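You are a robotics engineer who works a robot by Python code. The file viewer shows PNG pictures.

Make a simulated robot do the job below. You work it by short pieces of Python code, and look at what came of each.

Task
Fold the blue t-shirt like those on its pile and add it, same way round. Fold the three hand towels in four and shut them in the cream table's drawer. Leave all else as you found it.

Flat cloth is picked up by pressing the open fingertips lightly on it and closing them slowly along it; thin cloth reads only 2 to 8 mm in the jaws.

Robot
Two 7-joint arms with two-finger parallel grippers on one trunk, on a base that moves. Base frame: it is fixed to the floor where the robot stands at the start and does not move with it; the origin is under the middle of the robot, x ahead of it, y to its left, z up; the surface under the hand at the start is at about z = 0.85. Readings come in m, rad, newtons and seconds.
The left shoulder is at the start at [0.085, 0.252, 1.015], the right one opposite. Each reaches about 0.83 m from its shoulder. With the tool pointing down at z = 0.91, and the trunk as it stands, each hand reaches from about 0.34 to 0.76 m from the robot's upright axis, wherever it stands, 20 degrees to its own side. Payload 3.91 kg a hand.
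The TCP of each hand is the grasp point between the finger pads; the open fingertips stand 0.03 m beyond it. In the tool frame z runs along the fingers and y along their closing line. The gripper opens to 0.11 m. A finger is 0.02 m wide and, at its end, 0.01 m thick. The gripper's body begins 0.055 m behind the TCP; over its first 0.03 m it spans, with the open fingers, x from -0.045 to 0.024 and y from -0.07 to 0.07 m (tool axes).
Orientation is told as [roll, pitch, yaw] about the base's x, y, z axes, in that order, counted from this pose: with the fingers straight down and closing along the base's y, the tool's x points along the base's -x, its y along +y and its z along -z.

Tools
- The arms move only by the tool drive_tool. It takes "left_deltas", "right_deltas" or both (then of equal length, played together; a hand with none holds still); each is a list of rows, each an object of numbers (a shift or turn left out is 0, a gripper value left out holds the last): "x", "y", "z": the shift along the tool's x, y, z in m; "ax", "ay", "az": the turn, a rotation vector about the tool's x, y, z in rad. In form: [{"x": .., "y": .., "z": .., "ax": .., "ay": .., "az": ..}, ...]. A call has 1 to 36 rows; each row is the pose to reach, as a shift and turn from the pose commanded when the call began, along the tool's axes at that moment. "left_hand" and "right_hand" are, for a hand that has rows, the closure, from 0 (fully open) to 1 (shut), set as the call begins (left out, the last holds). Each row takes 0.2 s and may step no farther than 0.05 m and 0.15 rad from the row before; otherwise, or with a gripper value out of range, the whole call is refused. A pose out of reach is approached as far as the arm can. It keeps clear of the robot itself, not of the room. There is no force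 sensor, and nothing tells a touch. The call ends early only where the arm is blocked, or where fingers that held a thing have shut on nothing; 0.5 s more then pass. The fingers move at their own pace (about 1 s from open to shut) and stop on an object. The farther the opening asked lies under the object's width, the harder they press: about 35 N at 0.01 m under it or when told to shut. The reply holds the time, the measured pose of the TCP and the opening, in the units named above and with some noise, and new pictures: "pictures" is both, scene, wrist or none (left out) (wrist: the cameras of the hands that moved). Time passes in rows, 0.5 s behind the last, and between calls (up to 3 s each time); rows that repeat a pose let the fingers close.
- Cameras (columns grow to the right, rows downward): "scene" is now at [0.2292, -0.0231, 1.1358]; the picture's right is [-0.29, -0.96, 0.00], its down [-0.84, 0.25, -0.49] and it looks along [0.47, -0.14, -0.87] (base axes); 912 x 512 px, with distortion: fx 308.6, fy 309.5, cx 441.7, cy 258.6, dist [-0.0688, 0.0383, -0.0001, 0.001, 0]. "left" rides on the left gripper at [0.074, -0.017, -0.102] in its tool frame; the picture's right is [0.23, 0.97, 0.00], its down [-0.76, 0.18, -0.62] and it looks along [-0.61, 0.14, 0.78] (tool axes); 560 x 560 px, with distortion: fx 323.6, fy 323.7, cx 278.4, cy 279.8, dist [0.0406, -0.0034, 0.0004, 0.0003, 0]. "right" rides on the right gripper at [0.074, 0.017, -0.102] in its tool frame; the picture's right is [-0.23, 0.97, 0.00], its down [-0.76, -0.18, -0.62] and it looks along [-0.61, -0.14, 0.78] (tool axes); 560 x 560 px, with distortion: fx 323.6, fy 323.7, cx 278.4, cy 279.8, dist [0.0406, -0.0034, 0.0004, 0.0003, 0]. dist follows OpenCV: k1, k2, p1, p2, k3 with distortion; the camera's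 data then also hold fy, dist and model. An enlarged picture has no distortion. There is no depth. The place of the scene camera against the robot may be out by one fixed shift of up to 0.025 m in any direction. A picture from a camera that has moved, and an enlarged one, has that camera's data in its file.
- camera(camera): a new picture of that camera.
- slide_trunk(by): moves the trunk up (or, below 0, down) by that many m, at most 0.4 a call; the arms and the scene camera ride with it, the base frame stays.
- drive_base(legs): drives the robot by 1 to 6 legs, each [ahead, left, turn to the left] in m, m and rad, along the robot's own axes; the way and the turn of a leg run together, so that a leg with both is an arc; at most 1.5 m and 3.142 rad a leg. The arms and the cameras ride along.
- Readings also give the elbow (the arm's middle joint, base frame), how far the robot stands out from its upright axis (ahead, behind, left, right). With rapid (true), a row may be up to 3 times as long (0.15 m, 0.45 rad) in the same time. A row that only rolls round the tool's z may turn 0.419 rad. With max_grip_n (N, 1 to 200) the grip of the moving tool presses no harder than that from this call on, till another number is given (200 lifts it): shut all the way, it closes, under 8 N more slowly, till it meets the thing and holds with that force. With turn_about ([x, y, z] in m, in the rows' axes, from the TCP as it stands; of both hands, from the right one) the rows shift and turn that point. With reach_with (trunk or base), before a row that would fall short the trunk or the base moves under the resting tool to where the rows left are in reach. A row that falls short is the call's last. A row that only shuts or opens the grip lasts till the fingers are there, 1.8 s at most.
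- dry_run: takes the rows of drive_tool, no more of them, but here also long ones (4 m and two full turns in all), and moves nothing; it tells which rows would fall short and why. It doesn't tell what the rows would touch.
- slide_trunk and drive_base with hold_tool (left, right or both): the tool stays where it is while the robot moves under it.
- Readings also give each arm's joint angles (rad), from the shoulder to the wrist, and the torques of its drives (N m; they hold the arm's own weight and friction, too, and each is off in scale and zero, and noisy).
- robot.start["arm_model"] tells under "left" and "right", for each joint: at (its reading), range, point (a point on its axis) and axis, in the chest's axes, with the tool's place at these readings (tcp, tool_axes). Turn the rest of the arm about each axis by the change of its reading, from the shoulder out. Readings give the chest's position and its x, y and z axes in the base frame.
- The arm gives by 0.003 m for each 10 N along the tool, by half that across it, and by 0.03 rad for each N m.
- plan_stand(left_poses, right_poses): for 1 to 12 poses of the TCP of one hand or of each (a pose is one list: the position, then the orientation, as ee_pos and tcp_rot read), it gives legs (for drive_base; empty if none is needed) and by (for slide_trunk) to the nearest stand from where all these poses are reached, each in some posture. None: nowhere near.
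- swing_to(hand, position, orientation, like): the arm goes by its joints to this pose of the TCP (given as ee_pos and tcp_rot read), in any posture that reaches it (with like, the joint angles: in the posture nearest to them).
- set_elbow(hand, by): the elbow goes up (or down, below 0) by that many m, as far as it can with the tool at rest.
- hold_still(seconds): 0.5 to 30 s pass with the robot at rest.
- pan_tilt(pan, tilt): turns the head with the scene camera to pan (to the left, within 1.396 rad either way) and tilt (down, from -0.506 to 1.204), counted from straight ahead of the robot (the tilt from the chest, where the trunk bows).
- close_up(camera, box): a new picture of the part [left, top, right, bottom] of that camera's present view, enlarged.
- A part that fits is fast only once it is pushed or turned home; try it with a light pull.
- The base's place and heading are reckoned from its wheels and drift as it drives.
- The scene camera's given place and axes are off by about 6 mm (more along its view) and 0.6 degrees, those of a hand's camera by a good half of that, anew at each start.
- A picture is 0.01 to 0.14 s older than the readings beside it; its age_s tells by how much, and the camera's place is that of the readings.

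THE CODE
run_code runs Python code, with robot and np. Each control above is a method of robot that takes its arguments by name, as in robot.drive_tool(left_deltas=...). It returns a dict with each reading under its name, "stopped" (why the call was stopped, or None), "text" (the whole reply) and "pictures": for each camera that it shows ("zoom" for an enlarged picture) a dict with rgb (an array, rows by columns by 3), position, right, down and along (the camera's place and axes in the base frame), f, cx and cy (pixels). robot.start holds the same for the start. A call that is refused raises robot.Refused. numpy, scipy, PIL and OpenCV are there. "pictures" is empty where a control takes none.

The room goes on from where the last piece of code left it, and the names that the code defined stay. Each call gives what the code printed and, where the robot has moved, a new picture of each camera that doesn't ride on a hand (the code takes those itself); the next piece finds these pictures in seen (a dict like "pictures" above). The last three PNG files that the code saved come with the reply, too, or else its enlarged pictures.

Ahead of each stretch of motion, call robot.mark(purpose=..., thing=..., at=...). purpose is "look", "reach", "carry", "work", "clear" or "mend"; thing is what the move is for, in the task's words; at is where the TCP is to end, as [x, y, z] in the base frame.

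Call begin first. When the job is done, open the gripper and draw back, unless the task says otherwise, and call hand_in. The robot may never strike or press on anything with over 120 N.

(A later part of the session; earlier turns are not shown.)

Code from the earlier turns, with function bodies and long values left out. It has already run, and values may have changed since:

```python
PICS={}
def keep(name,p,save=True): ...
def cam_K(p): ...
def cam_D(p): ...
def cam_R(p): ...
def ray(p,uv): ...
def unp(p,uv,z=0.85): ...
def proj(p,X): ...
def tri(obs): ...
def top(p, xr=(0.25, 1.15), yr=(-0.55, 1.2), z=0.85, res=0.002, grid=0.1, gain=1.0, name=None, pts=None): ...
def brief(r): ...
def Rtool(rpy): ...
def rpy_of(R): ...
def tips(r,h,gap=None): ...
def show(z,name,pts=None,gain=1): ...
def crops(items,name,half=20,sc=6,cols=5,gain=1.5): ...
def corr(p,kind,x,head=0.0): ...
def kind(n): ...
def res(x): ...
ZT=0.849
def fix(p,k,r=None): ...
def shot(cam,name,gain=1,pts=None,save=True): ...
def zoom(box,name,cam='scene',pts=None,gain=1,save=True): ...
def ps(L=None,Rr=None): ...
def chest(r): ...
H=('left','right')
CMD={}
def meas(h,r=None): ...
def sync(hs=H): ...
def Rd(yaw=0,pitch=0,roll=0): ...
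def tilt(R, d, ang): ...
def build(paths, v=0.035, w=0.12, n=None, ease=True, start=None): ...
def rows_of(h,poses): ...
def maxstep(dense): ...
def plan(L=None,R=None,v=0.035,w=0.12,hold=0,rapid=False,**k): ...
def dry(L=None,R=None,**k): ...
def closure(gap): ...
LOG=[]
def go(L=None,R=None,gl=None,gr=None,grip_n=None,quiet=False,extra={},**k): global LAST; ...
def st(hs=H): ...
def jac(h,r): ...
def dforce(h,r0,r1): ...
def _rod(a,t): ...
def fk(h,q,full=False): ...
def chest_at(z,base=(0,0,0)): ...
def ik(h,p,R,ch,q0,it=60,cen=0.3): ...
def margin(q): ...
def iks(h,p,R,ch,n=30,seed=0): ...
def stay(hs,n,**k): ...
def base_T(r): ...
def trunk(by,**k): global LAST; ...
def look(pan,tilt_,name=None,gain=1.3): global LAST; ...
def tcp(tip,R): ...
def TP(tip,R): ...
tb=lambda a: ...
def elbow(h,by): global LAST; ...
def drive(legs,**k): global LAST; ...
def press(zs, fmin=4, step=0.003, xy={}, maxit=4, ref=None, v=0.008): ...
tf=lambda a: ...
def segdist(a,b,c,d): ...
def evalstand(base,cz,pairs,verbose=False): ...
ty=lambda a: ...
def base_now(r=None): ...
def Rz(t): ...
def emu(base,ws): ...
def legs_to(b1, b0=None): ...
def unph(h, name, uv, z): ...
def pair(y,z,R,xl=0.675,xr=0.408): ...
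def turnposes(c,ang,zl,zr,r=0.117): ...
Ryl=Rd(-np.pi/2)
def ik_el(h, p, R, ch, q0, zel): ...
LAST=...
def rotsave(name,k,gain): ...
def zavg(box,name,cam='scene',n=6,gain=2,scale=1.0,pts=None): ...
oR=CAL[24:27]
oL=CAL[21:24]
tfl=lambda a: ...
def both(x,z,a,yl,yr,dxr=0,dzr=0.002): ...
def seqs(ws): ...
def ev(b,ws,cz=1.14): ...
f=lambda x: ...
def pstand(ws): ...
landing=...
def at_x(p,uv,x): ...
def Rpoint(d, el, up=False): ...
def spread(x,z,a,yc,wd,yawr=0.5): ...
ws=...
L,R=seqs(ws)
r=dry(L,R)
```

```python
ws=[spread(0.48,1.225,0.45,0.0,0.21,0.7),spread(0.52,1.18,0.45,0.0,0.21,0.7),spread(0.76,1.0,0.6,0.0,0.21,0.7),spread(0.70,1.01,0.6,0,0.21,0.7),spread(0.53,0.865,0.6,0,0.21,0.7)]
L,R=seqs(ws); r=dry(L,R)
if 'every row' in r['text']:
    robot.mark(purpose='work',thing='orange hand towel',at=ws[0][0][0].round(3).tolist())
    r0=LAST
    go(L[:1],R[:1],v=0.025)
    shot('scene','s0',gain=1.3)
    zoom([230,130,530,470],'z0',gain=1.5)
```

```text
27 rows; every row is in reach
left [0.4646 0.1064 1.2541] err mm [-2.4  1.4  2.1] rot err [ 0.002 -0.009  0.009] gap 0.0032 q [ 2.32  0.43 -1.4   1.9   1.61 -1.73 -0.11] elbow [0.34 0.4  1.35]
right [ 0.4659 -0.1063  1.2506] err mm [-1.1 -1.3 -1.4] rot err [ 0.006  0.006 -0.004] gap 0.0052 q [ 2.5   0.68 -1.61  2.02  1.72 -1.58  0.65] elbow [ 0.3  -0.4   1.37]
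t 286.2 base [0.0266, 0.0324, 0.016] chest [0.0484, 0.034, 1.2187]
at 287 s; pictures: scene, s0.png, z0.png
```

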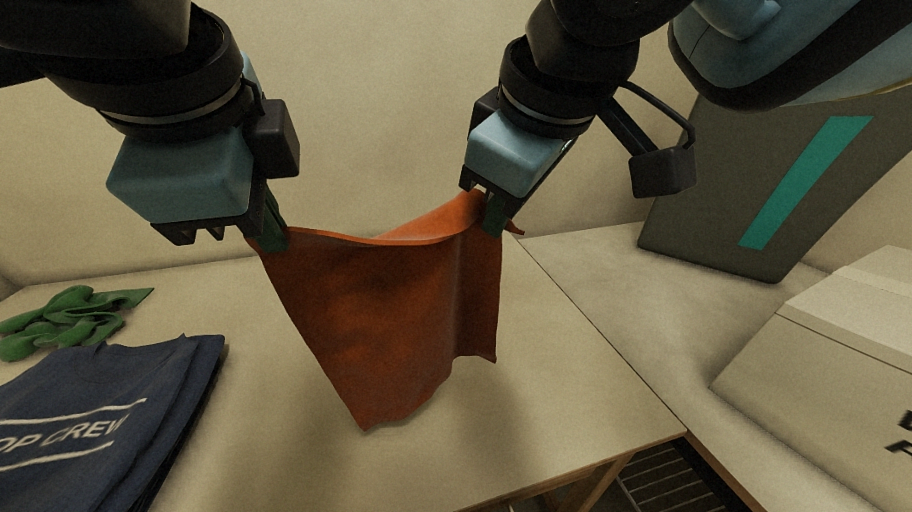

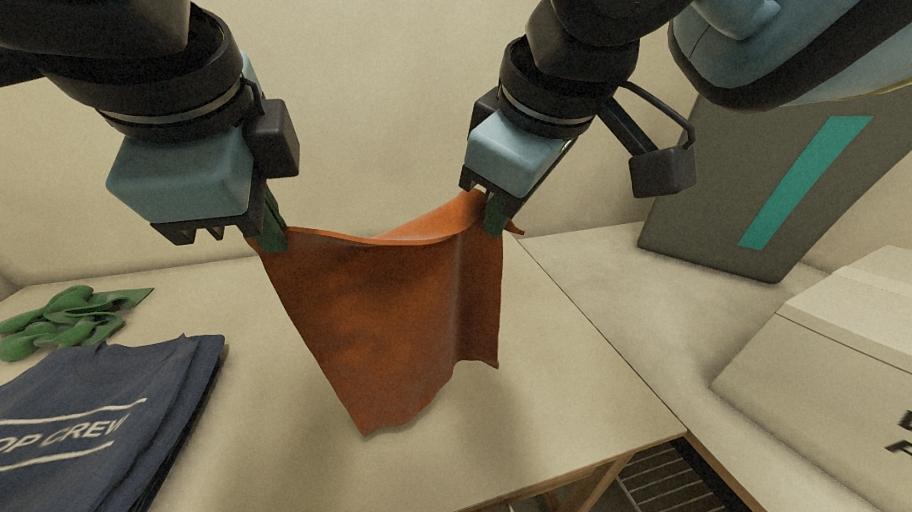

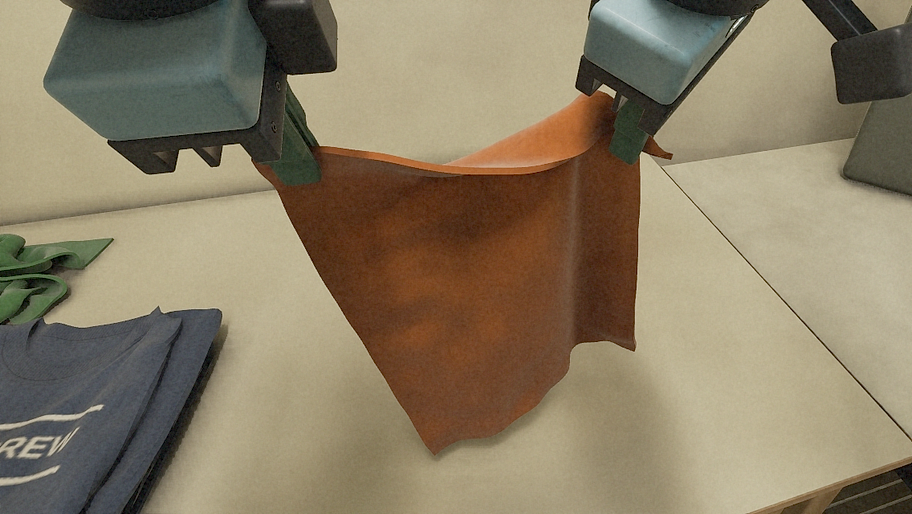

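```python
ws=[spread(0.53,1.195,0.25,0.0,0.21,0.7),spread(0.745,1.005,0.3,0.0,0.21,0.7)]
L,R=seqs(ws); r=dry(L,R)
if 'every row' in r['text']:
    robot.mark(purpose='work',thing='orange hand towel',at=ws[-1][0][0].round(3).tolist())
    go(L,R,v=0.025)
    p=shot('scene','s0',gain=1.3)
    top(p,(0.33,0.9),(-0.3,0.3),z=ZT+0.003,res=0.0008,grid=0.05,gain=1.5,name='t0')
```

```text
12 rows; every row is in reach
left [0.7351 0.1087 1.036 ] err mm [-1.   3.7  2.3] rot err [-0.004  0.001  0.007] gap 0.0032 q [ 1.89 -0.11 -1.55  0.38  1.42 -1.32 -1.07] elbow [0.39 0.22 1.21]
right [ 0.7334 -0.1062  1.0311] err mm [-2.7 -1.2 -2.6] rot err [-0.001  0.003 -0.005] gap 0.0052 q [ 1.96  0.2  -1.76  0.77  1.58 -1.25 -0.09] elbow [ 0.4  -0.25  1.23]
t 293.9 base [0.0266, 0.0324, 0.016] chest [0.0495, 0.0339, 1.2165]
at 294 s; pictures: scene, s0.png, t0.png
```

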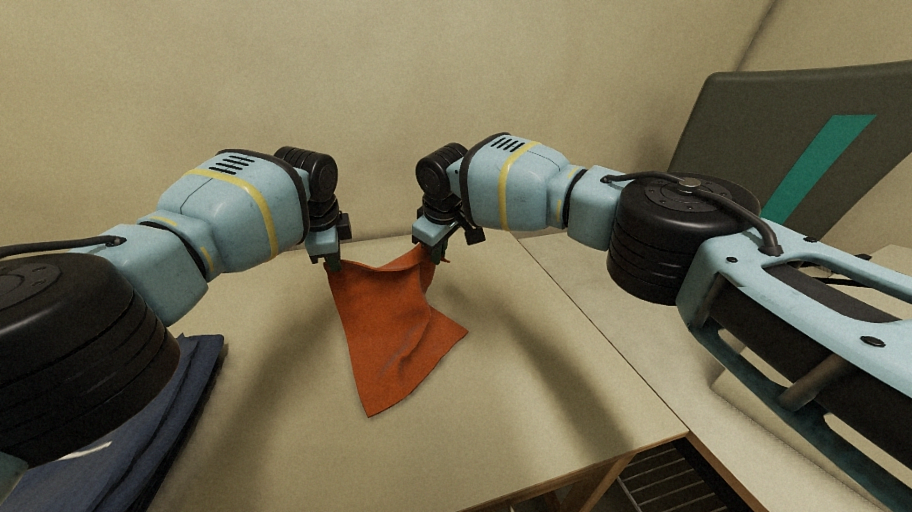

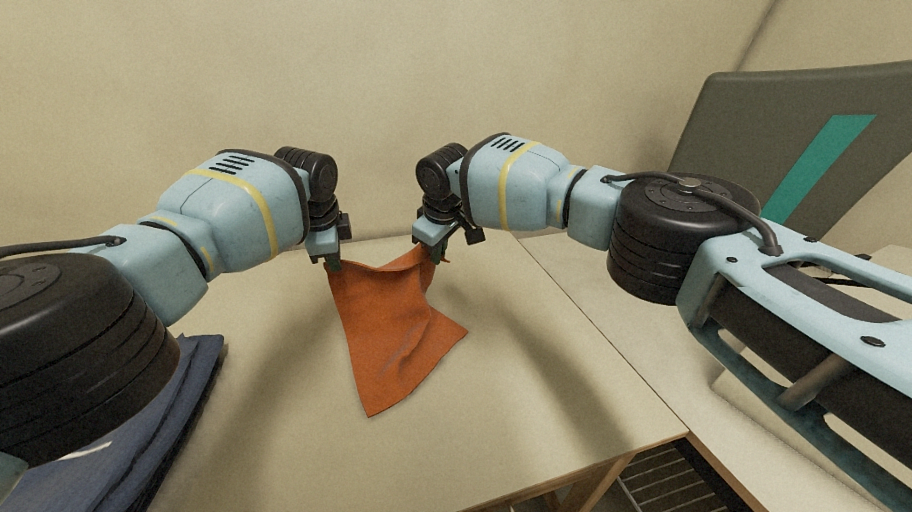

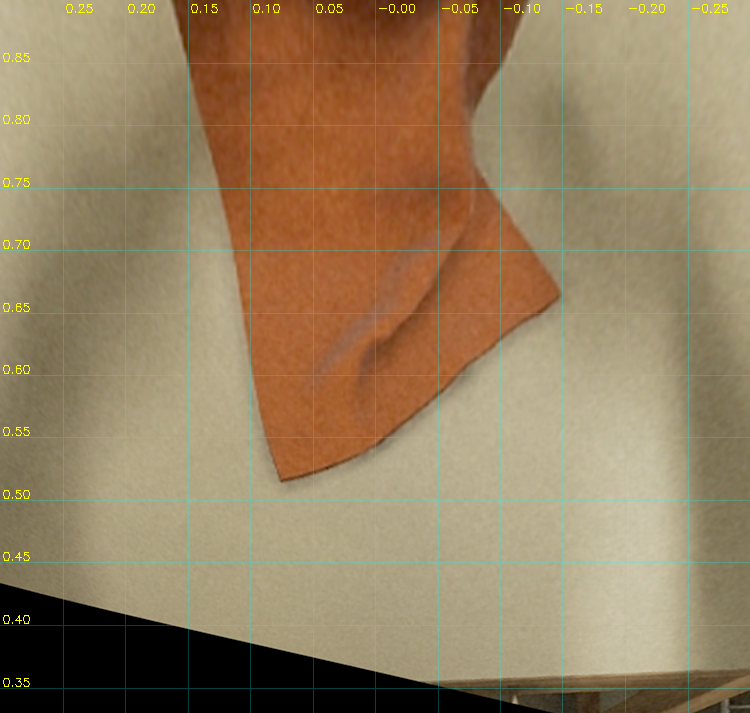

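```python
zavg([300,225,500,430],'z0',n=3,gain=1.5)
shot('right','r0',gain=1.4)
shot('left','l0',gain=1.4)
```

```text
at 294 s; pictures: z0.png, r0.png, l0.png
```

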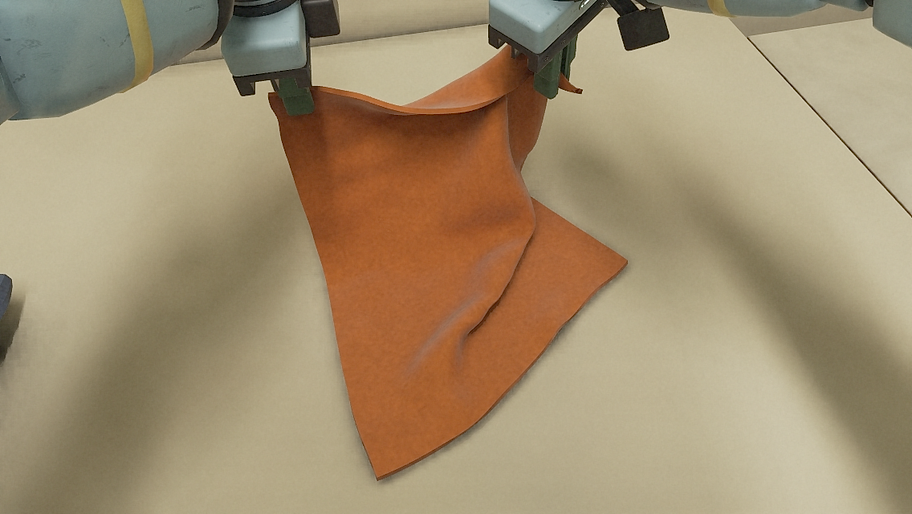

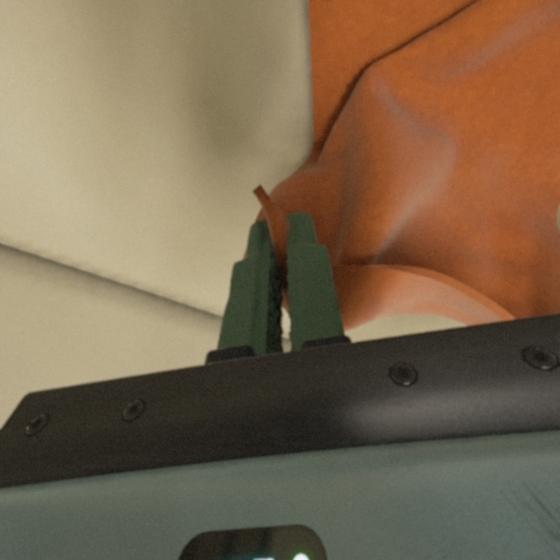

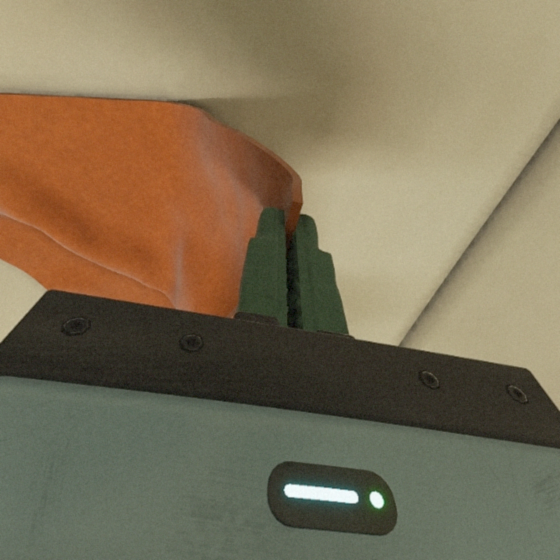

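```python
robot.mark(purpose='work',thing='orange hand towel',at=[0.925,0.108,1.035])
drive([legs_to((0.217,0.03,0.0))])
p=shot('scene','s0',gain=1.3)
zavg([300,225,500,430],'z0',n=3,gain=1.5)
top(p,(0.5,1.1),(-0.3,0.3),z=ZT+0.003,res=0.0008,grid=0.05,gain=1.5,name='t0');
```

```text
left [0.9208 0.0937 1.0365] err mm [-1.   3.7  2.3] rot err [-0.004 -0.004  0.008] gap 0.0032 q [ 1.89 -0.1  -1.55  0.42  1.41 -1.32 -1.04] elbow [0.58 0.22 1.21]
right [ 0.9166 -0.1211  1.0316] err mm [-2.8 -1.2 -2.6] rot err [-0.001  0.003 -0.004] gap 0.0052 q [ 1.96  0.2  -1.76  0.77  1.58 -1.25 -0.09] elbow [ 0.59 -0.26  1.23]
t 296.2 base [0.2154, 0.0334, 0.004] chest [0.2347, 0.0307, 1.2167]
at 296 s; pictures: scene, s0.png, z0.png, t0.png
```

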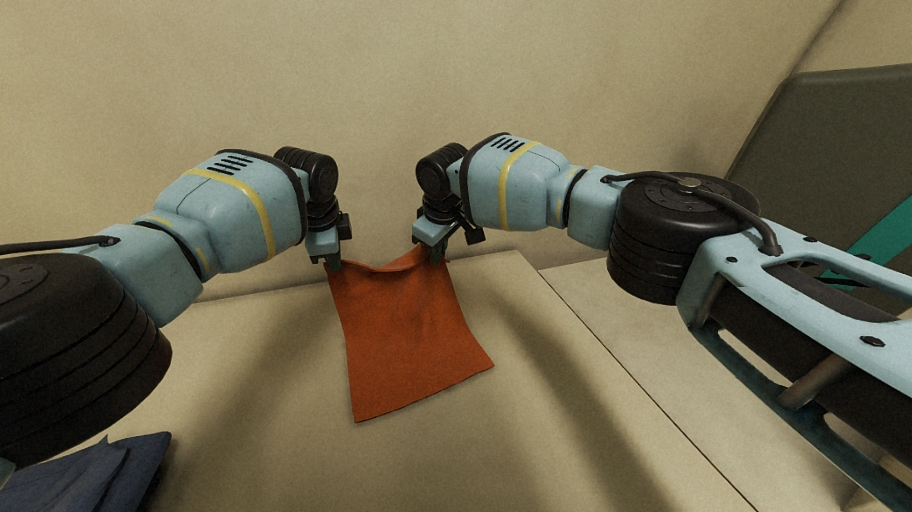

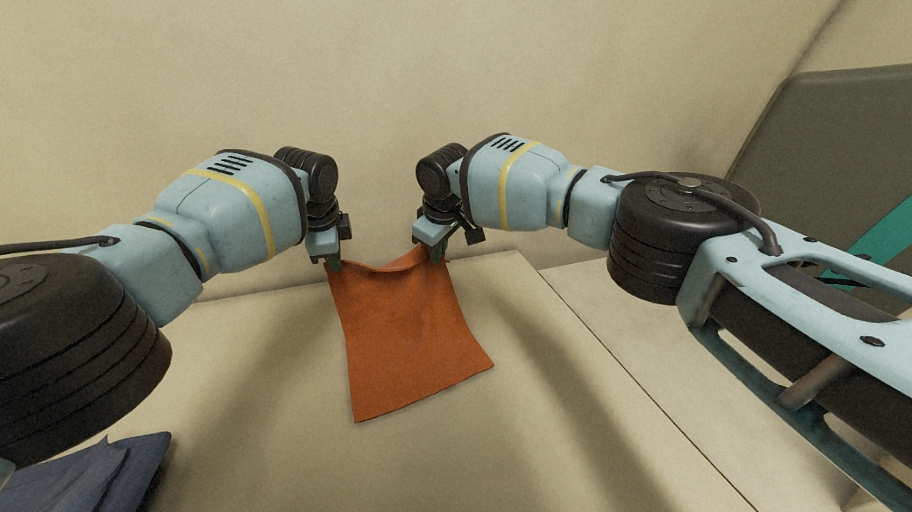

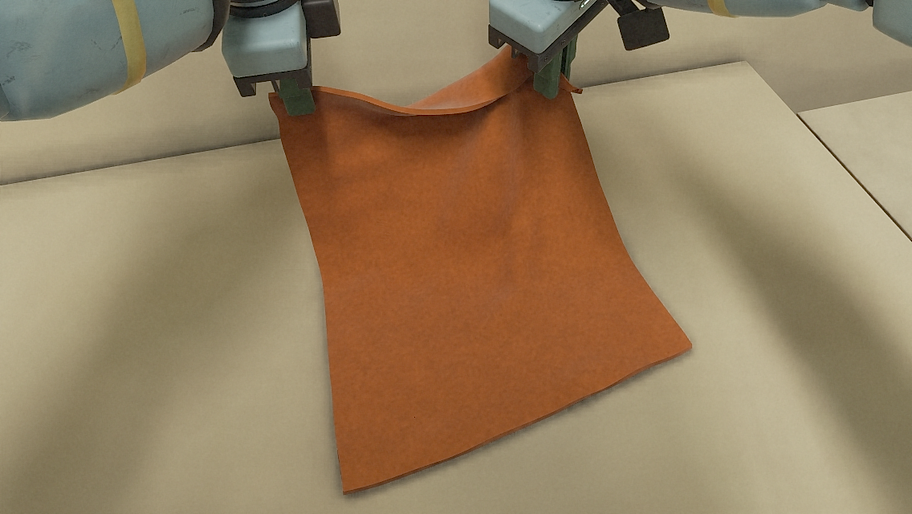

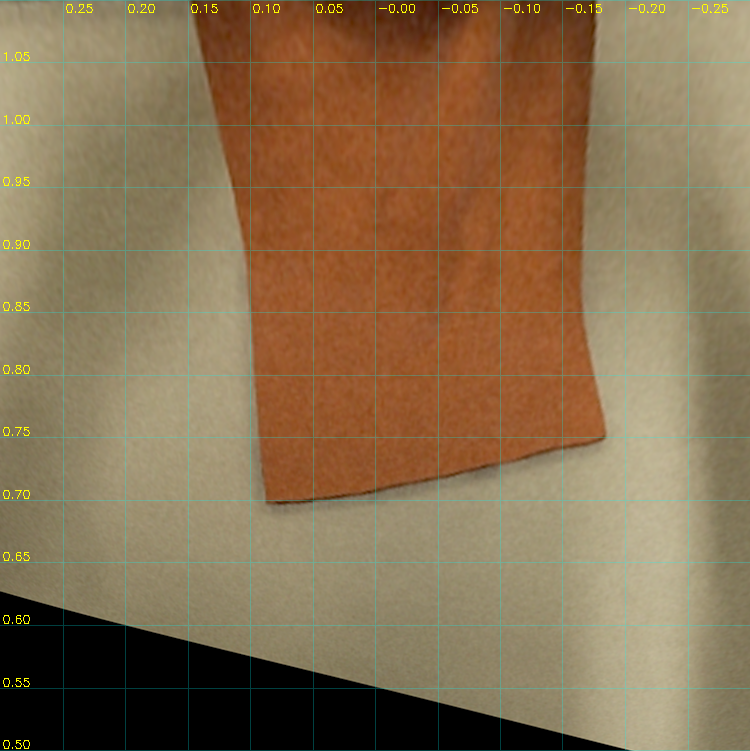

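```python
cl=np.array([0.698,0.087]); cr=np.array([0.749,-0.185])
v=(cr-cl)/np.linalg.norm(cr-cl); u=np.array([-v[1],v[0]]); ang=np.arctan2(u[1],u[0]); print(u,v,ang)
gl_=cl+0.017*u+0.020*v-oL[:2]; gr_=cr+0.023*u-0.026*v-oR[:2]; print(gl_,gr_,np.linalg.norm(gl_-gr_))
def fw(s,h,al,ar,f=1.0):
    RL=tilt(Rz(ang*f)@Ryl,u,al); RR=tilt(Rd(0.75+ang*f),u,ar)
    return TP(np.r_[gl_+s*u,ZT+h],RL),TP(np.r_[gr_+s*u,ZT+h],RR)
ws=[fw(0.145,0.13,0.3,0.2,0.7),fw(0.07,0.085,0.4,0.1),fw(0.01,0.035,0.5,0.05)]
L,R=seqs(ws); r=dry(L,R)
if 'every row' in r['text']:
    robot.mark(purpose='work',thing='orange hand towel',at=ws[-1][0][0].round(3).tolist())
    go(L,R,v=0.02)
    p=shot('scene','s0',gain=1.3,save=False)
    zavg([300,270,540,450],'z0',n=3,gain=1.5)
    shot('right','r0',gain=1.4)
    shot('left','l0',gain=1.4)
```

```text
[0.9829 0.1843] [ 0.1843 -0.9829] 0.18534794999569493
[0.7172 0.0725] [ 0.7682 -0.157 ] 0.23504383693043995
10 rows; every row is in reach
left [0.7126 0.072  0.9119] err mm [-0.3  0.3  1.6] rot err [-0.014 -0.004  0.006] gap 0.0032 q [ 1.75  0.3  -1.81  1.78  0.88 -1.41  0.25] elbow [0.58 0.35 1.16]
right [ 0.7731 -0.1539  0.9119] err mm [-3.5  1.5 -2.1] rot err [0.004 0.002 0.001] gap 0.0052 q [ 1.83  0.54 -1.82  1.42  1.54 -1.25 -0.04] elbow [ 0.56 -0.37  1.19]
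t 299.8 base [0.2156, 0.0334, 0.004] chest [0.2355, 0.0306, 1.2166]
at 300 s; pictures: scene, z0.png, r0.png, l0.png
```

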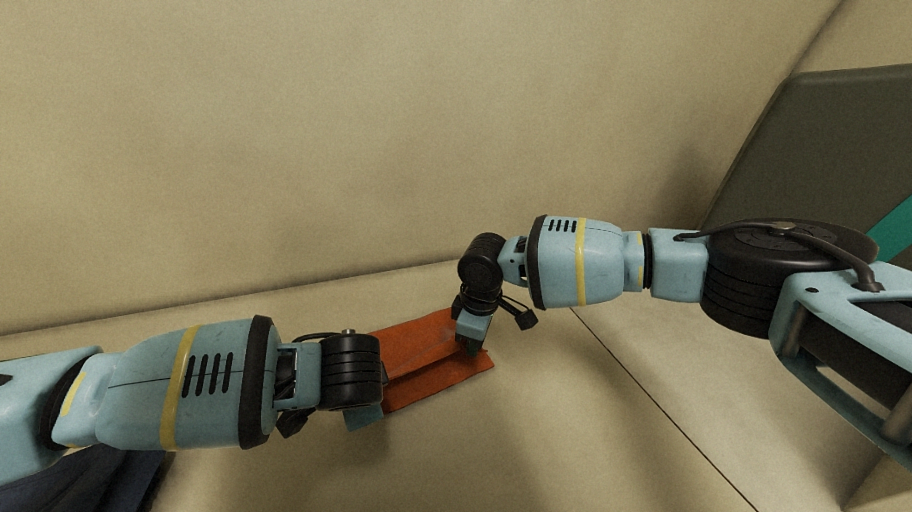

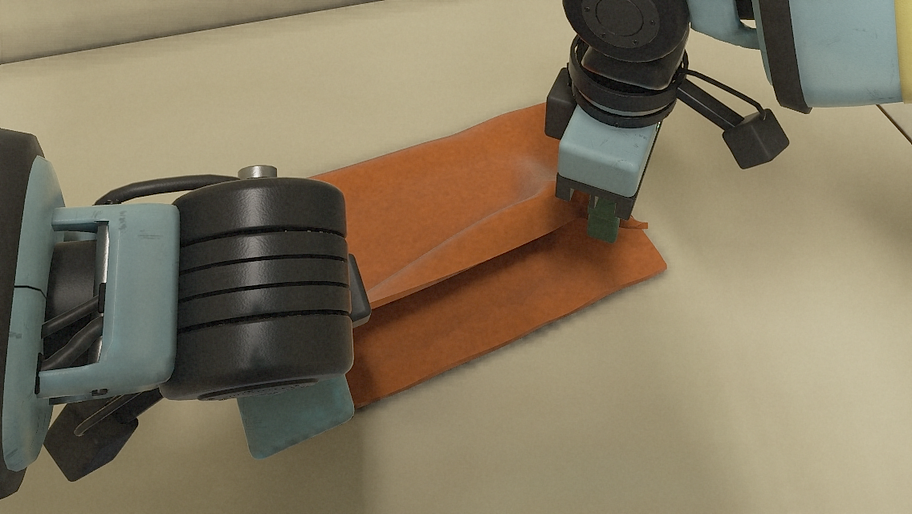

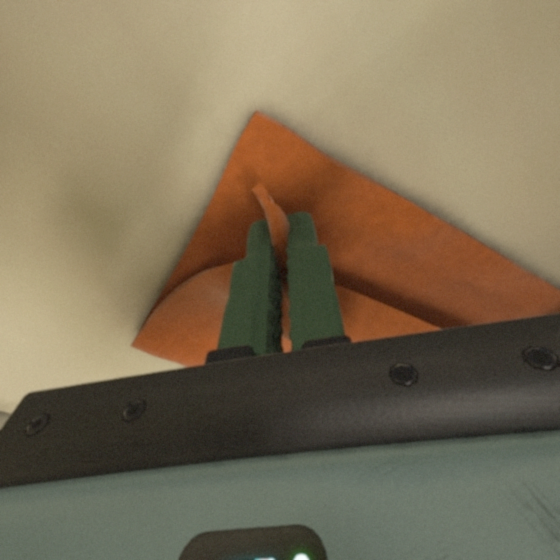

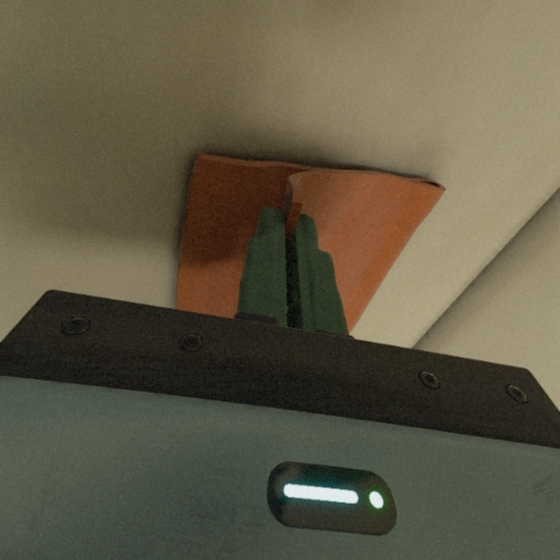

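```python
print('held R',tri([(PICS['z0'],(647,226)),(PICS['r0'],(258,187))]))
print('lying R',tri([(PICS['z0'],(666,266)),(PICS['r0'],(256,112))]), unp(PICS['r0'],(256,112),ZT+0.003),unp(PICS['z0'],(666,266),ZT+0.003))
print('fold R',unp(PICS['r0'],(133,345),ZT+0.006))
print('lying L',unp(PICS['l0'],(199,153),ZT+0.003),'fold L',unp(PICS['l0'],(445,188),ZT+0.006))
for z in (0.89,0.9,0.91): print('held L',unp(PICS['l0'],(303,175),z))
print(tips(LAST,'left').mean(0)+oL,tips(LAST,'right').mean(0)+oR)
zoom([200,130,380,260],'l1',cam='left',gain=1.5)
```

```text
held R (array([ 0.7646, -0.1748,  0.8777]), [0.001363226678626224, 0.0013632266786260392])
lying R (array([ 0.7519, -0.1886,  0.8448]), [0.002317553791098882, 0.0023175537910988227]) [ 0.7483 -0.1907  0.852 ] [ 0.7491 -0.1845  0.852 ]
fold R [ 0.9297 -0.1632  0.855 ]
lying L [0.6954 0.0844 0.852 ] fold L [0.8903 0.1053 0.855 ]
held L [0.7249 0.0984 0.89  ]
held L [0.7165 0.1014 0.9   ]
held L [0.708  0.1044 0.91  ]
[0.728  0.0724 0.8893] [ 0.7731 -0.1518  0.8787]
at 300 s; pictures: l1.png
```

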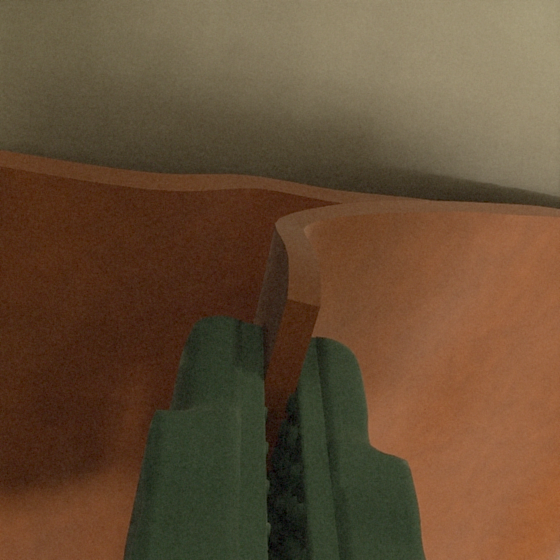

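```python
pl,RL=CMD['left']; pr,RR=CMD['right']
pl2=pl+[-0.014,-0.003,-0.021]; pr2=pr+[-0.014,-0.009,-0.020]
robot.mark(purpose='work',thing='orange hand towel',at=pl2.round(3).tolist())
go([(pl2,None)],[(pr2,None)],v=0.012,quiet=True)
robot.mark(purpose='clear',thing='orange hand towel',at=(pl2+[-0.05,0.08,0.1]).round(3).tolist())
stay(H,2,gl=0.028,gr=0.035,grip_n=200,quiet=True)
L=[(pl2-0.035*RL[:,2]+[-0.01,0,0],None),(pl2+[-0.05,0.09,0.11],None)]
R=[(pr2+[0,0,0.04],None),(pr2+[0.0,-0.07,0.10],Rd(0.45))]
go(L,R,v=0.025)
p=shot('scene','s0',gain=1.3,save=False)
z=zavg([300,270,540,450],'z0',n=3,gain=1.5)
top(z,(0.62,1.0),(-0.26,0.18),z=ZT+0.005,res=0.0006,grid=0.05,name='t0');
shot('right','r0',gain=1.4);
```

```text
left [0.6477 0.1603 1.    ] err mm [-1.2  1.6  0.7] rot err [-0.005 -0.003  0.01 ] gap 0.0281 q [ 1.89  0.61 -1.73  2.23  0.99 -1.57  0.28] elbow [0.54 0.45 1.21]
right [ 0.7592 -0.2351  0.9913] err mm [-3.4 -0.7 -2.7] rot err [-0.001  0.002 -0.005] gap 0.0354 q [ 1.97  0.74 -1.8   1.52  1.65 -1.41  0.32] elbow [ 0.52 -0.42  1.23]
t 304.4 base [0.2156, 0.0333, 0.004] chest [0.2357, 0.0304, 1.2165]
at 304 s; pictures: scene, z0.png, t0.png, r0.png
```

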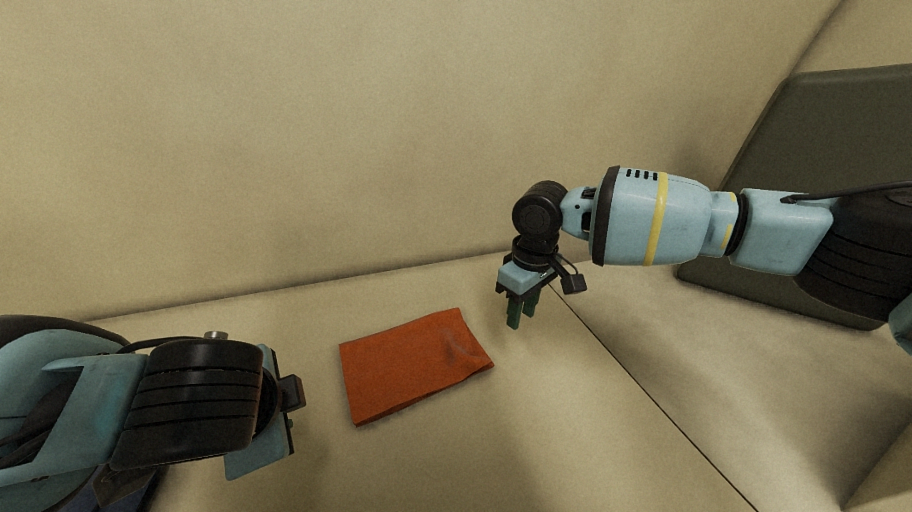

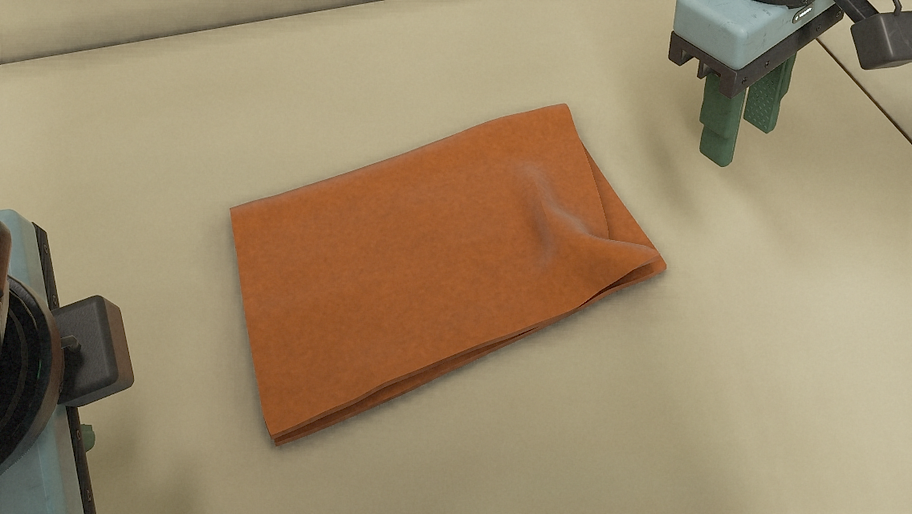

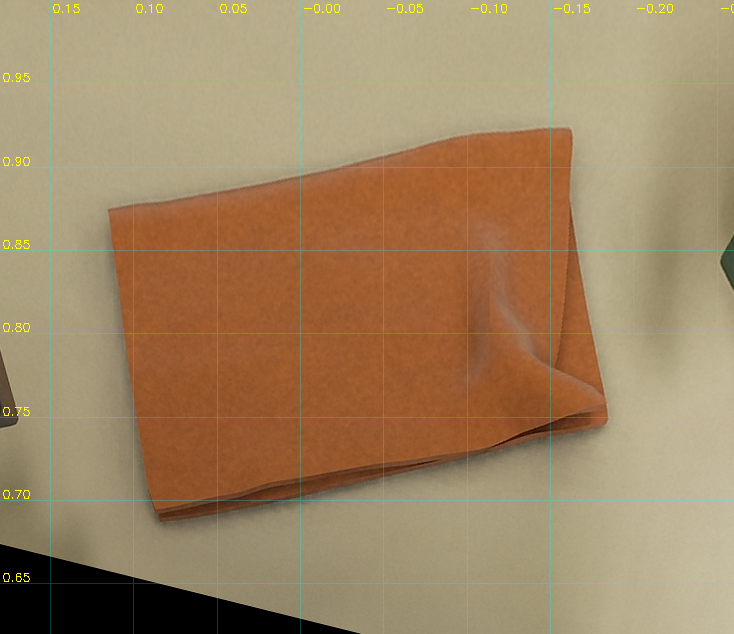

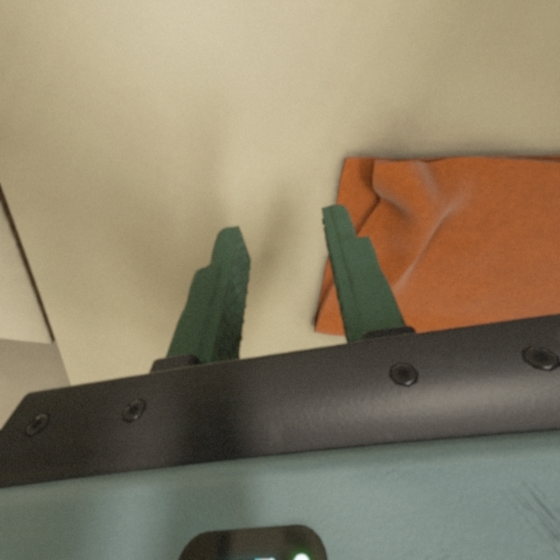

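```python
yaw=0.185; u=np.array([np.cos(yaw),np.sin(yaw)]); v=np.array([np.sin(yaw),-np.cos(yaw)])
a=np.array([0.795,-0.068])-oR[:2]; b=a+0.115*v
R=[(np.r_[a,0.925],Rd(yaw)),(np.r_[a+0.012*v,0.8895],Rd(yaw)),(np.r_[a+0.04*v,0.8895],Rd(yaw)),(np.r_[b,0.8895],Rd(yaw))]
e=np.array([0.782,0.103])-oR[:2]
R2=[(np.r_[b+0.005*v,0.93],Rd(yaw)),(np.r_[e+0.016*v,0.96],tilt(Rd(yaw),v,0.1))]
r=dry(None,R+R2)
if 'every row' in r['text']:
    robot.mark(purpose='work',thing='orange hand towel',at=R[-1][0].round(3).tolist())
    go(None,R,v=0.022,gr=0.01,quiet=True)
    robot.mark(purpose='reach',thing='orange hand towel',at=R2[-1][0].round(3).tolist())
    go([(CMD['left'][0]+[-0.06,0.16,0.04],None)],R2,v=0.04,gr=0.04)
    z=zavg([300,270,540,450],'z0',n=3,gain=1.5)
    shot('right','r0',gain=1.4,pts=landing('right'));
```

```text
24 rows; every row is in reach
Traceback (most recent call last):
  File "code116", line 11, in <module>
    go([(CMD['left'][0]+[-0.06,0.16,0.04],None)],R2,v=0.04,gr=0.04)
    ~~^^^^^^^^^^^^^^^^^^^^^^^^^^^^^^^^^^^^^^^^^^^^^^^^^^^^^^^^^^^^^
  File "code13", line 69, in go
    d=plan(L,R,**k); N=len(next(iter(d.values())))
  File "code13", line 52, in plan
    d=build(paths,v,w,**k); lim=3 if rapid else 1
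  File "code13", line 34, in build
    RR=Slerp(t,Rot.from_matrix(np.array([b for _,b in W[h]])))(ts).as_matrix()
       ~~~~~^^^^^^^^^^^^^^^^^^^^^^^^^^^^^^^^^^^^^^^^^^^^^^^^^^
ValueError: Expected number of rotations to be equal to number of timestamps given, got 3 rotations and 2 timestamps.
at 308 s; pictures: scene
```

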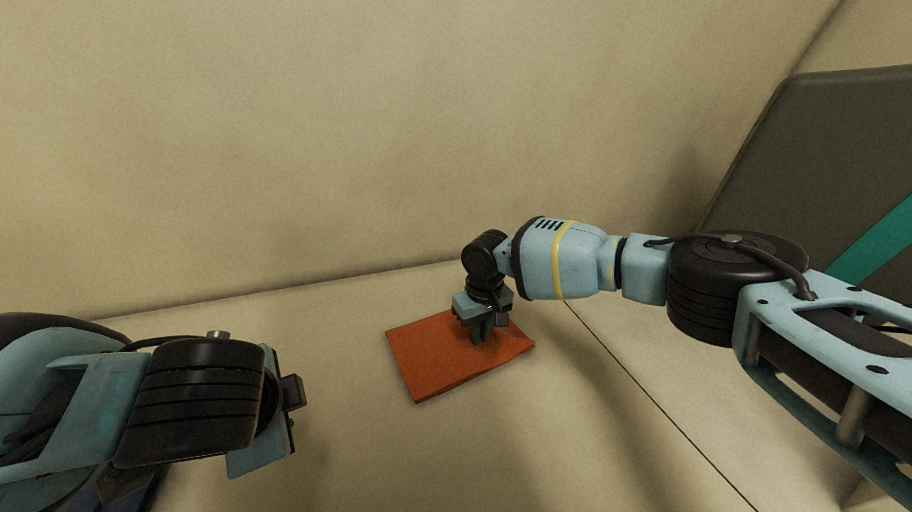

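```python
st()
print(dforce('right',LOG[-2],LAST))
z=zavg([360,280,560,420],'z0',n=3,gain=1.5)
top(z,(0.64,1.02),(-0.37,0.07),z=ZT+0.007,res=0.0006,grid=0.05,name='t0');
shot('right','r0',gain=1.4,pts=landing('right'));
```

```text
left [0.6478 0.1601 1.0001] err mm [-1.1  1.4  0.8] rot err [-0.003 -0.003  0.01 ] gap 0.0281 q [ 1.9   0.61 -1.74  2.22  1.   -1.56  0.29] elbow [0.55 0.45 1.21]
right [ 0.8142 -0.183   0.8881] err mm [-3.3 -0.2 -1.4] rot err [ 0.002  0.002 -0.009] gap 0.0104 q [ 1.78  0.44 -1.84  1.1   1.63 -1.26  0.48] elbow [ 0.57 -0.34  1.17]
t 308.3 base [0.2156, 0.0333, 0.004] chest [0.2349, 0.0309, 1.2171]
[-0.4746  2.8098  3.1023]
at 308 s; pictures: z0.png, t0.png, r0.png
```

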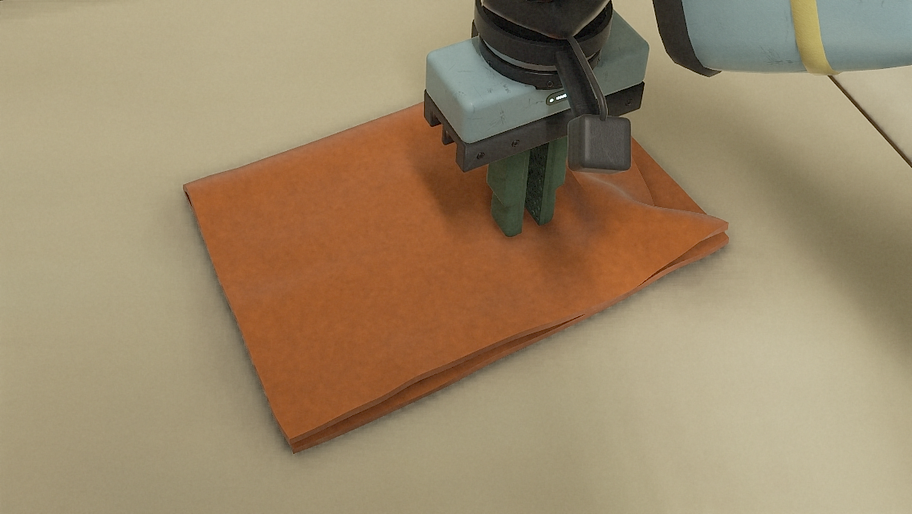

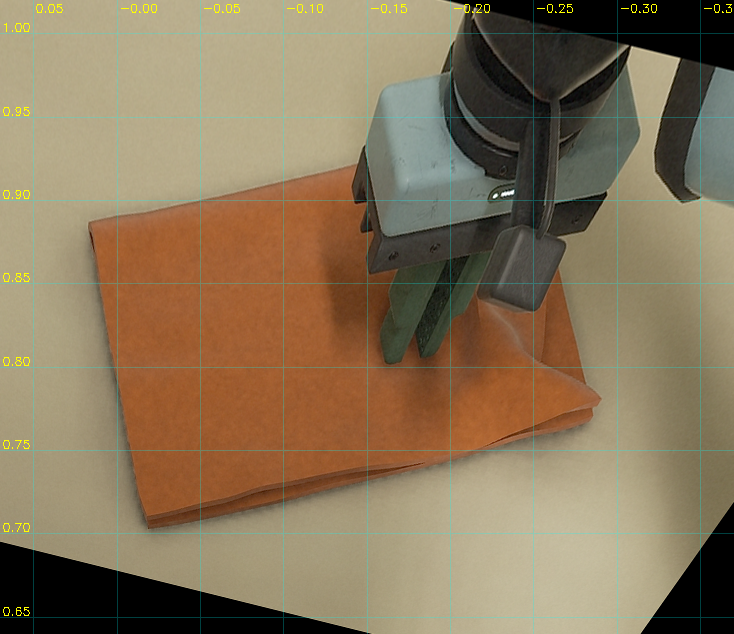

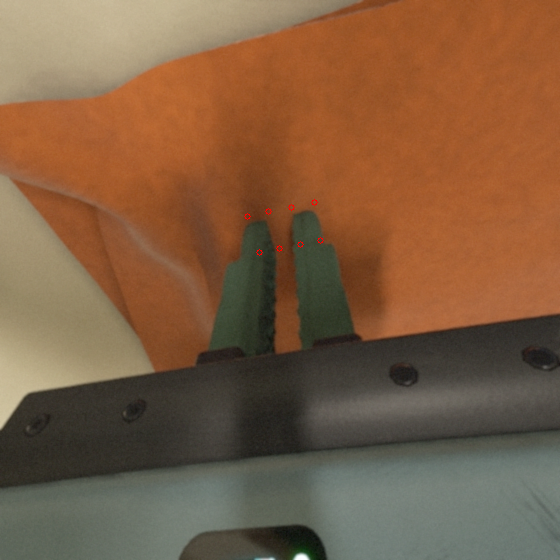

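```python
b=CMD['right'][0][:2].copy()
R=[(np.r_[b,0.8955],None),(np.r_[b+0.03*v-0.008*u,0.8955],None),(np.r_[b+0.085*v-0.012*u,0.8945],None)]
e=np.array([0.792,-0.002])-oR[:2]
R2=[(np.r_[b+0.085*v-0.012*u,0.925],Rd(yaw)),(np.r_[e+0.012*v,0.945],tilt(Rd(yaw),v,0.15))]
robot.mark(purpose='work',thing='orange hand towel',at=R[-1][0].round(3).tolist())
go(None,R,v=0.02,ease=False,quiet=True)
robot.mark(purpose='reach',thing='orange hand towel',at=R2[-1][0].round(3).tolist())
pl=CMD['left'][0]
go([(pl+[-0.01,0.02,0.01],None),(pl+[-0.04,0.10,0.04],None)],R2,v=0.04,gr=0.045)
z=zavg([360,280,560,420],'z0',n=3,gain=1.5)
shot('right','r0',gain=1.4,pts=landing('right'));
```

```text
left [0.6073 0.2592 1.0399] err mm [-1.6  0.5  0.6] rot err [-0.003 -0.002  0.01 ] gap 0.0281 q [ 1.98  0.99 -1.7   2.48  1.07 -1.56  0.13] elbow [0.46 0.54 1.23]
right [ 0.7931 -0.0163  0.942 ] err mm [-2.5 -0.7 -3. ] rot err [-0.     0.002 -0.003] gap 0.0452 q [ 1.87  0.06 -1.85  1.02  1.6  -1.44  0.78] elbow [ 0.59 -0.21  1.2 ]
t 312.4 base [0.2156, 0.0333, 0.004] chest [0.2352, 0.0304, 1.2176]
at 312 s; pictures: scene, z0.png, r0.png
```

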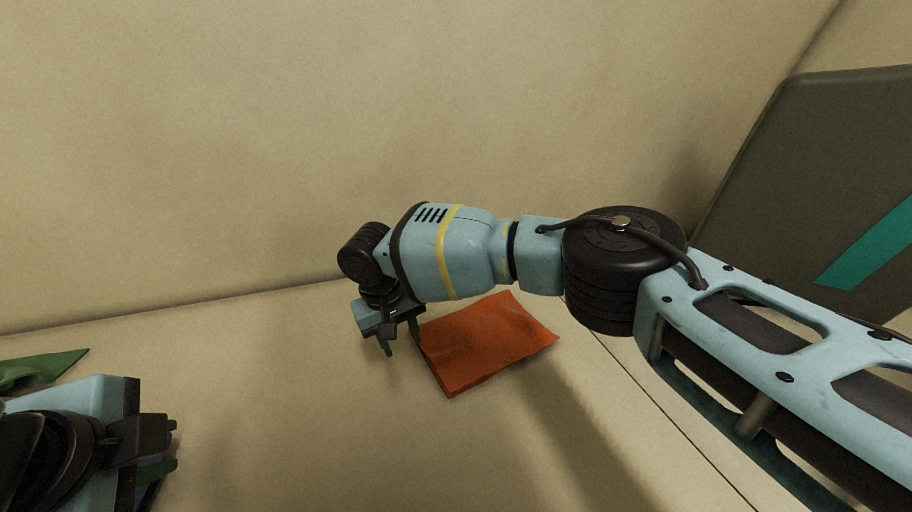

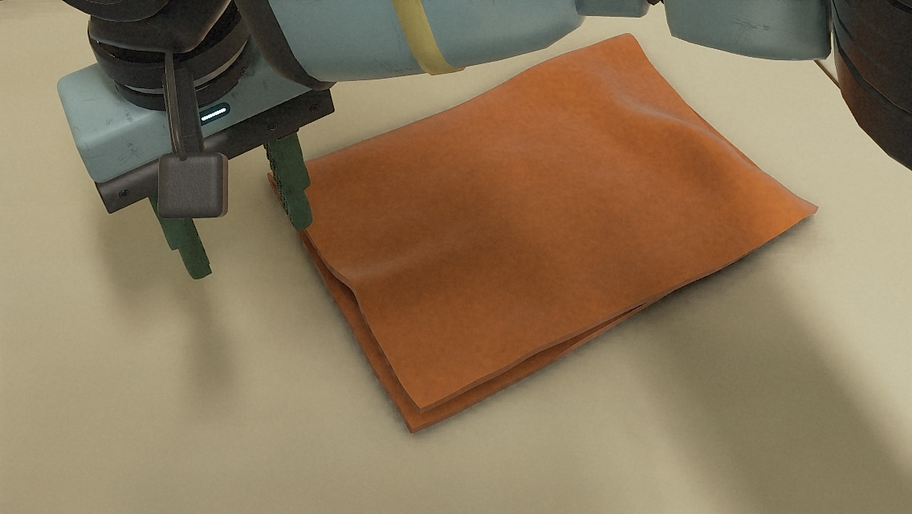

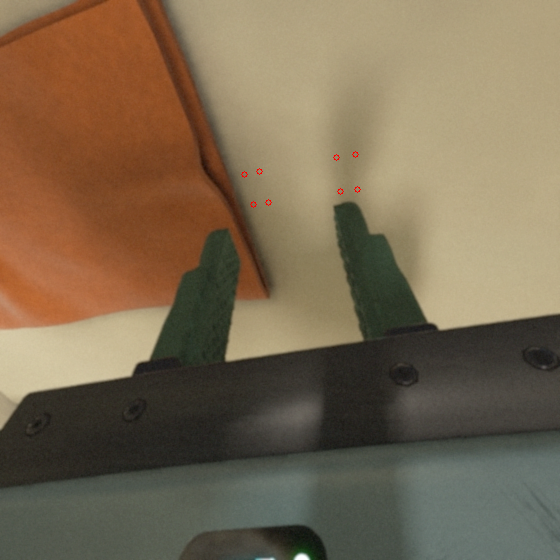

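```python
top(PICS['z0'],(0.66,1.02),(-0.42,0.02),z=ZT+0.007,res=0.0006,grid=0.05,name='t0');
for uv in [(268,297),(222,200),(160,0)]: print(unph('right','r0',uv,ZT+0.003))
for uv in [(203,168),(137,0)]: print('top',unph('right','r0',uv,ZT+0.009))
print(unp(PICS['z0'],[(412,432),(420,411),(817,208),(630,34)],ZT+0.005))
```

```text
[ 0.886  -0.0457  0.8552]
[ 0.8056 -0.0693  0.8552]
[ 0.7123 -0.0814  0.8552]
top [ 0.7833 -0.075   0.8612]
top [ 0.7121 -0.089   0.8612]
[[ 0.7008 -0.0775  0.854 ]
 [ 0.7106 -0.0842  0.854 ]
 [ 0.7793 -0.3489  0.854 ]
 [ 0.9545 -0.3071  0.854 ]]
at 312 s; pictures: t0.png
```

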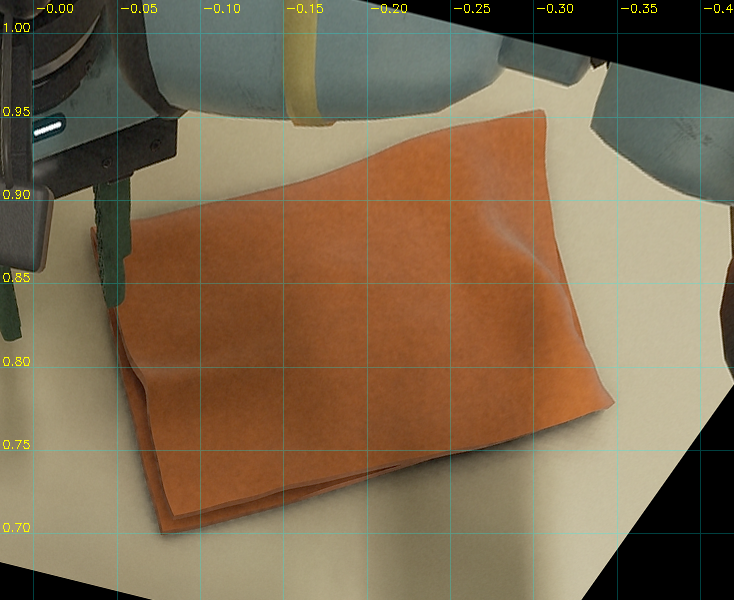

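```python
yaw=0.24; u=np.array([np.cos(yaw),np.sin(yaw)]); v=np.array([np.sin(yaw),-np.cos(yaw)])
g0=np.array([0.790,-0.069]); RG=tilt(Rd(yaw),v,0.1)
t0=tcp(np.r_[g0+0.017*v,0.853],RG); print(t0)
robot.mark(purpose='reach',thing='orange hand towel',at=t0.round(3).tolist())
go(None,[(t0+[0,0,0.018],RG)],v=0.025,quiet=True)
shot('right','r0',gain=1.4,pts=landing('right'))
press({'right':t0[2]},fmin=5,step=0.002,maxit=3)
shot('right','r1',gain=1.4);
```

```text
[ 0.7933 -0.0826  0.8829]
{'right': ([-2.8, -0.7, 11.0], 0.8845, np.float64(0.8829))}
at 315 s; pictures: scene, r0.png, r1.png
```

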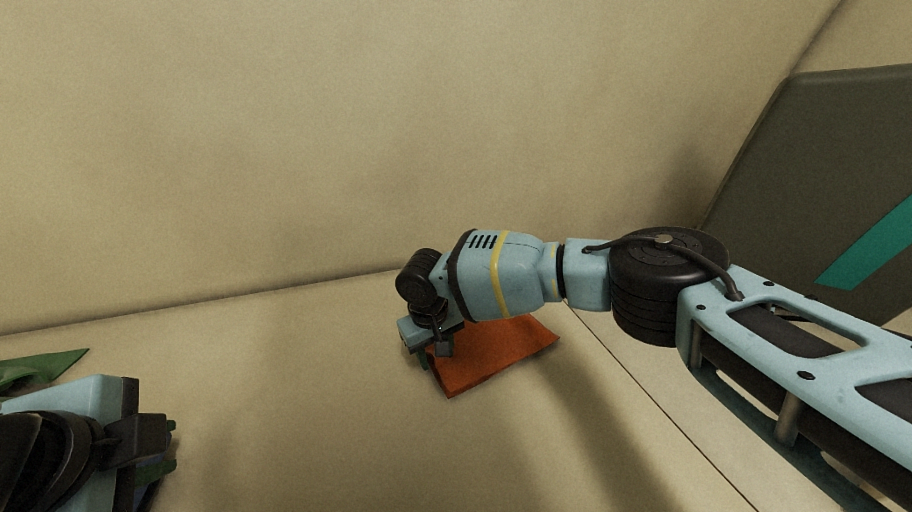

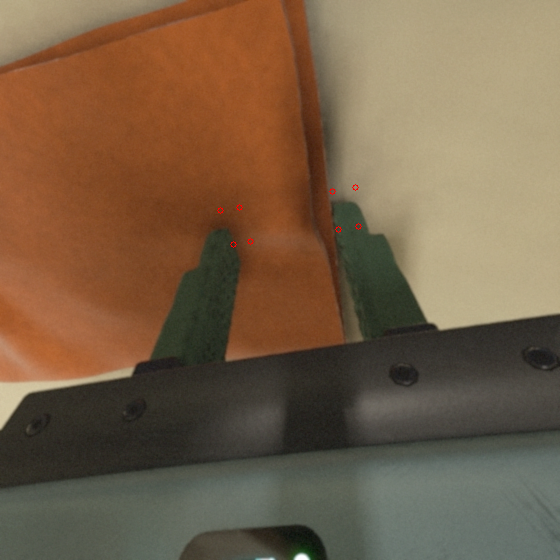

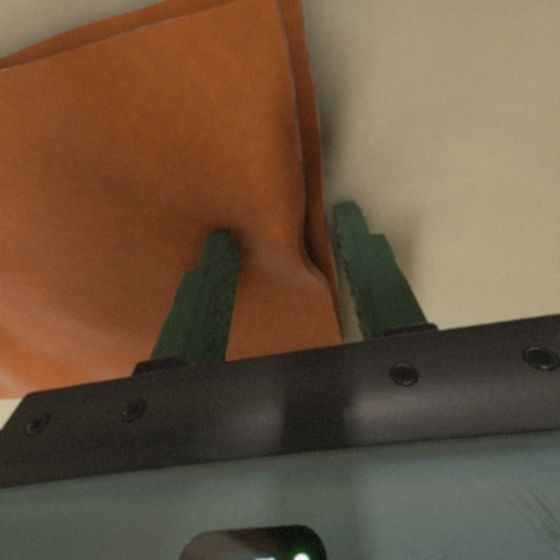

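```python
robot.mark(purpose='work',thing='orange hand towel',at=CMD['right'][0].round(3).tolist())
stay(['right'],5,gr=0.0,grip_n=25)
zoom([190,130,400,340],'r1',cam='right',gain=1.5)
z=zavg([380,300,560,410],'z0',n=3,gain=1.5)
```

```text
right [ 0.7923 -0.0834  0.8864] err mm [-1.  -0.8  3.5] rot err [-0.001  0.002 -0.004] gap 0.011 q [ 1.8   0.24 -1.88  1.13  1.55 -1.31  0.68] elbow [ 0.58 -0.27  1.17]
t 317.5 base [0.2156, 0.0333, 0.004] chest [0.2352, 0.0305, 1.2158]
at 318 s; pictures: scene, r1.png, z0.png
```

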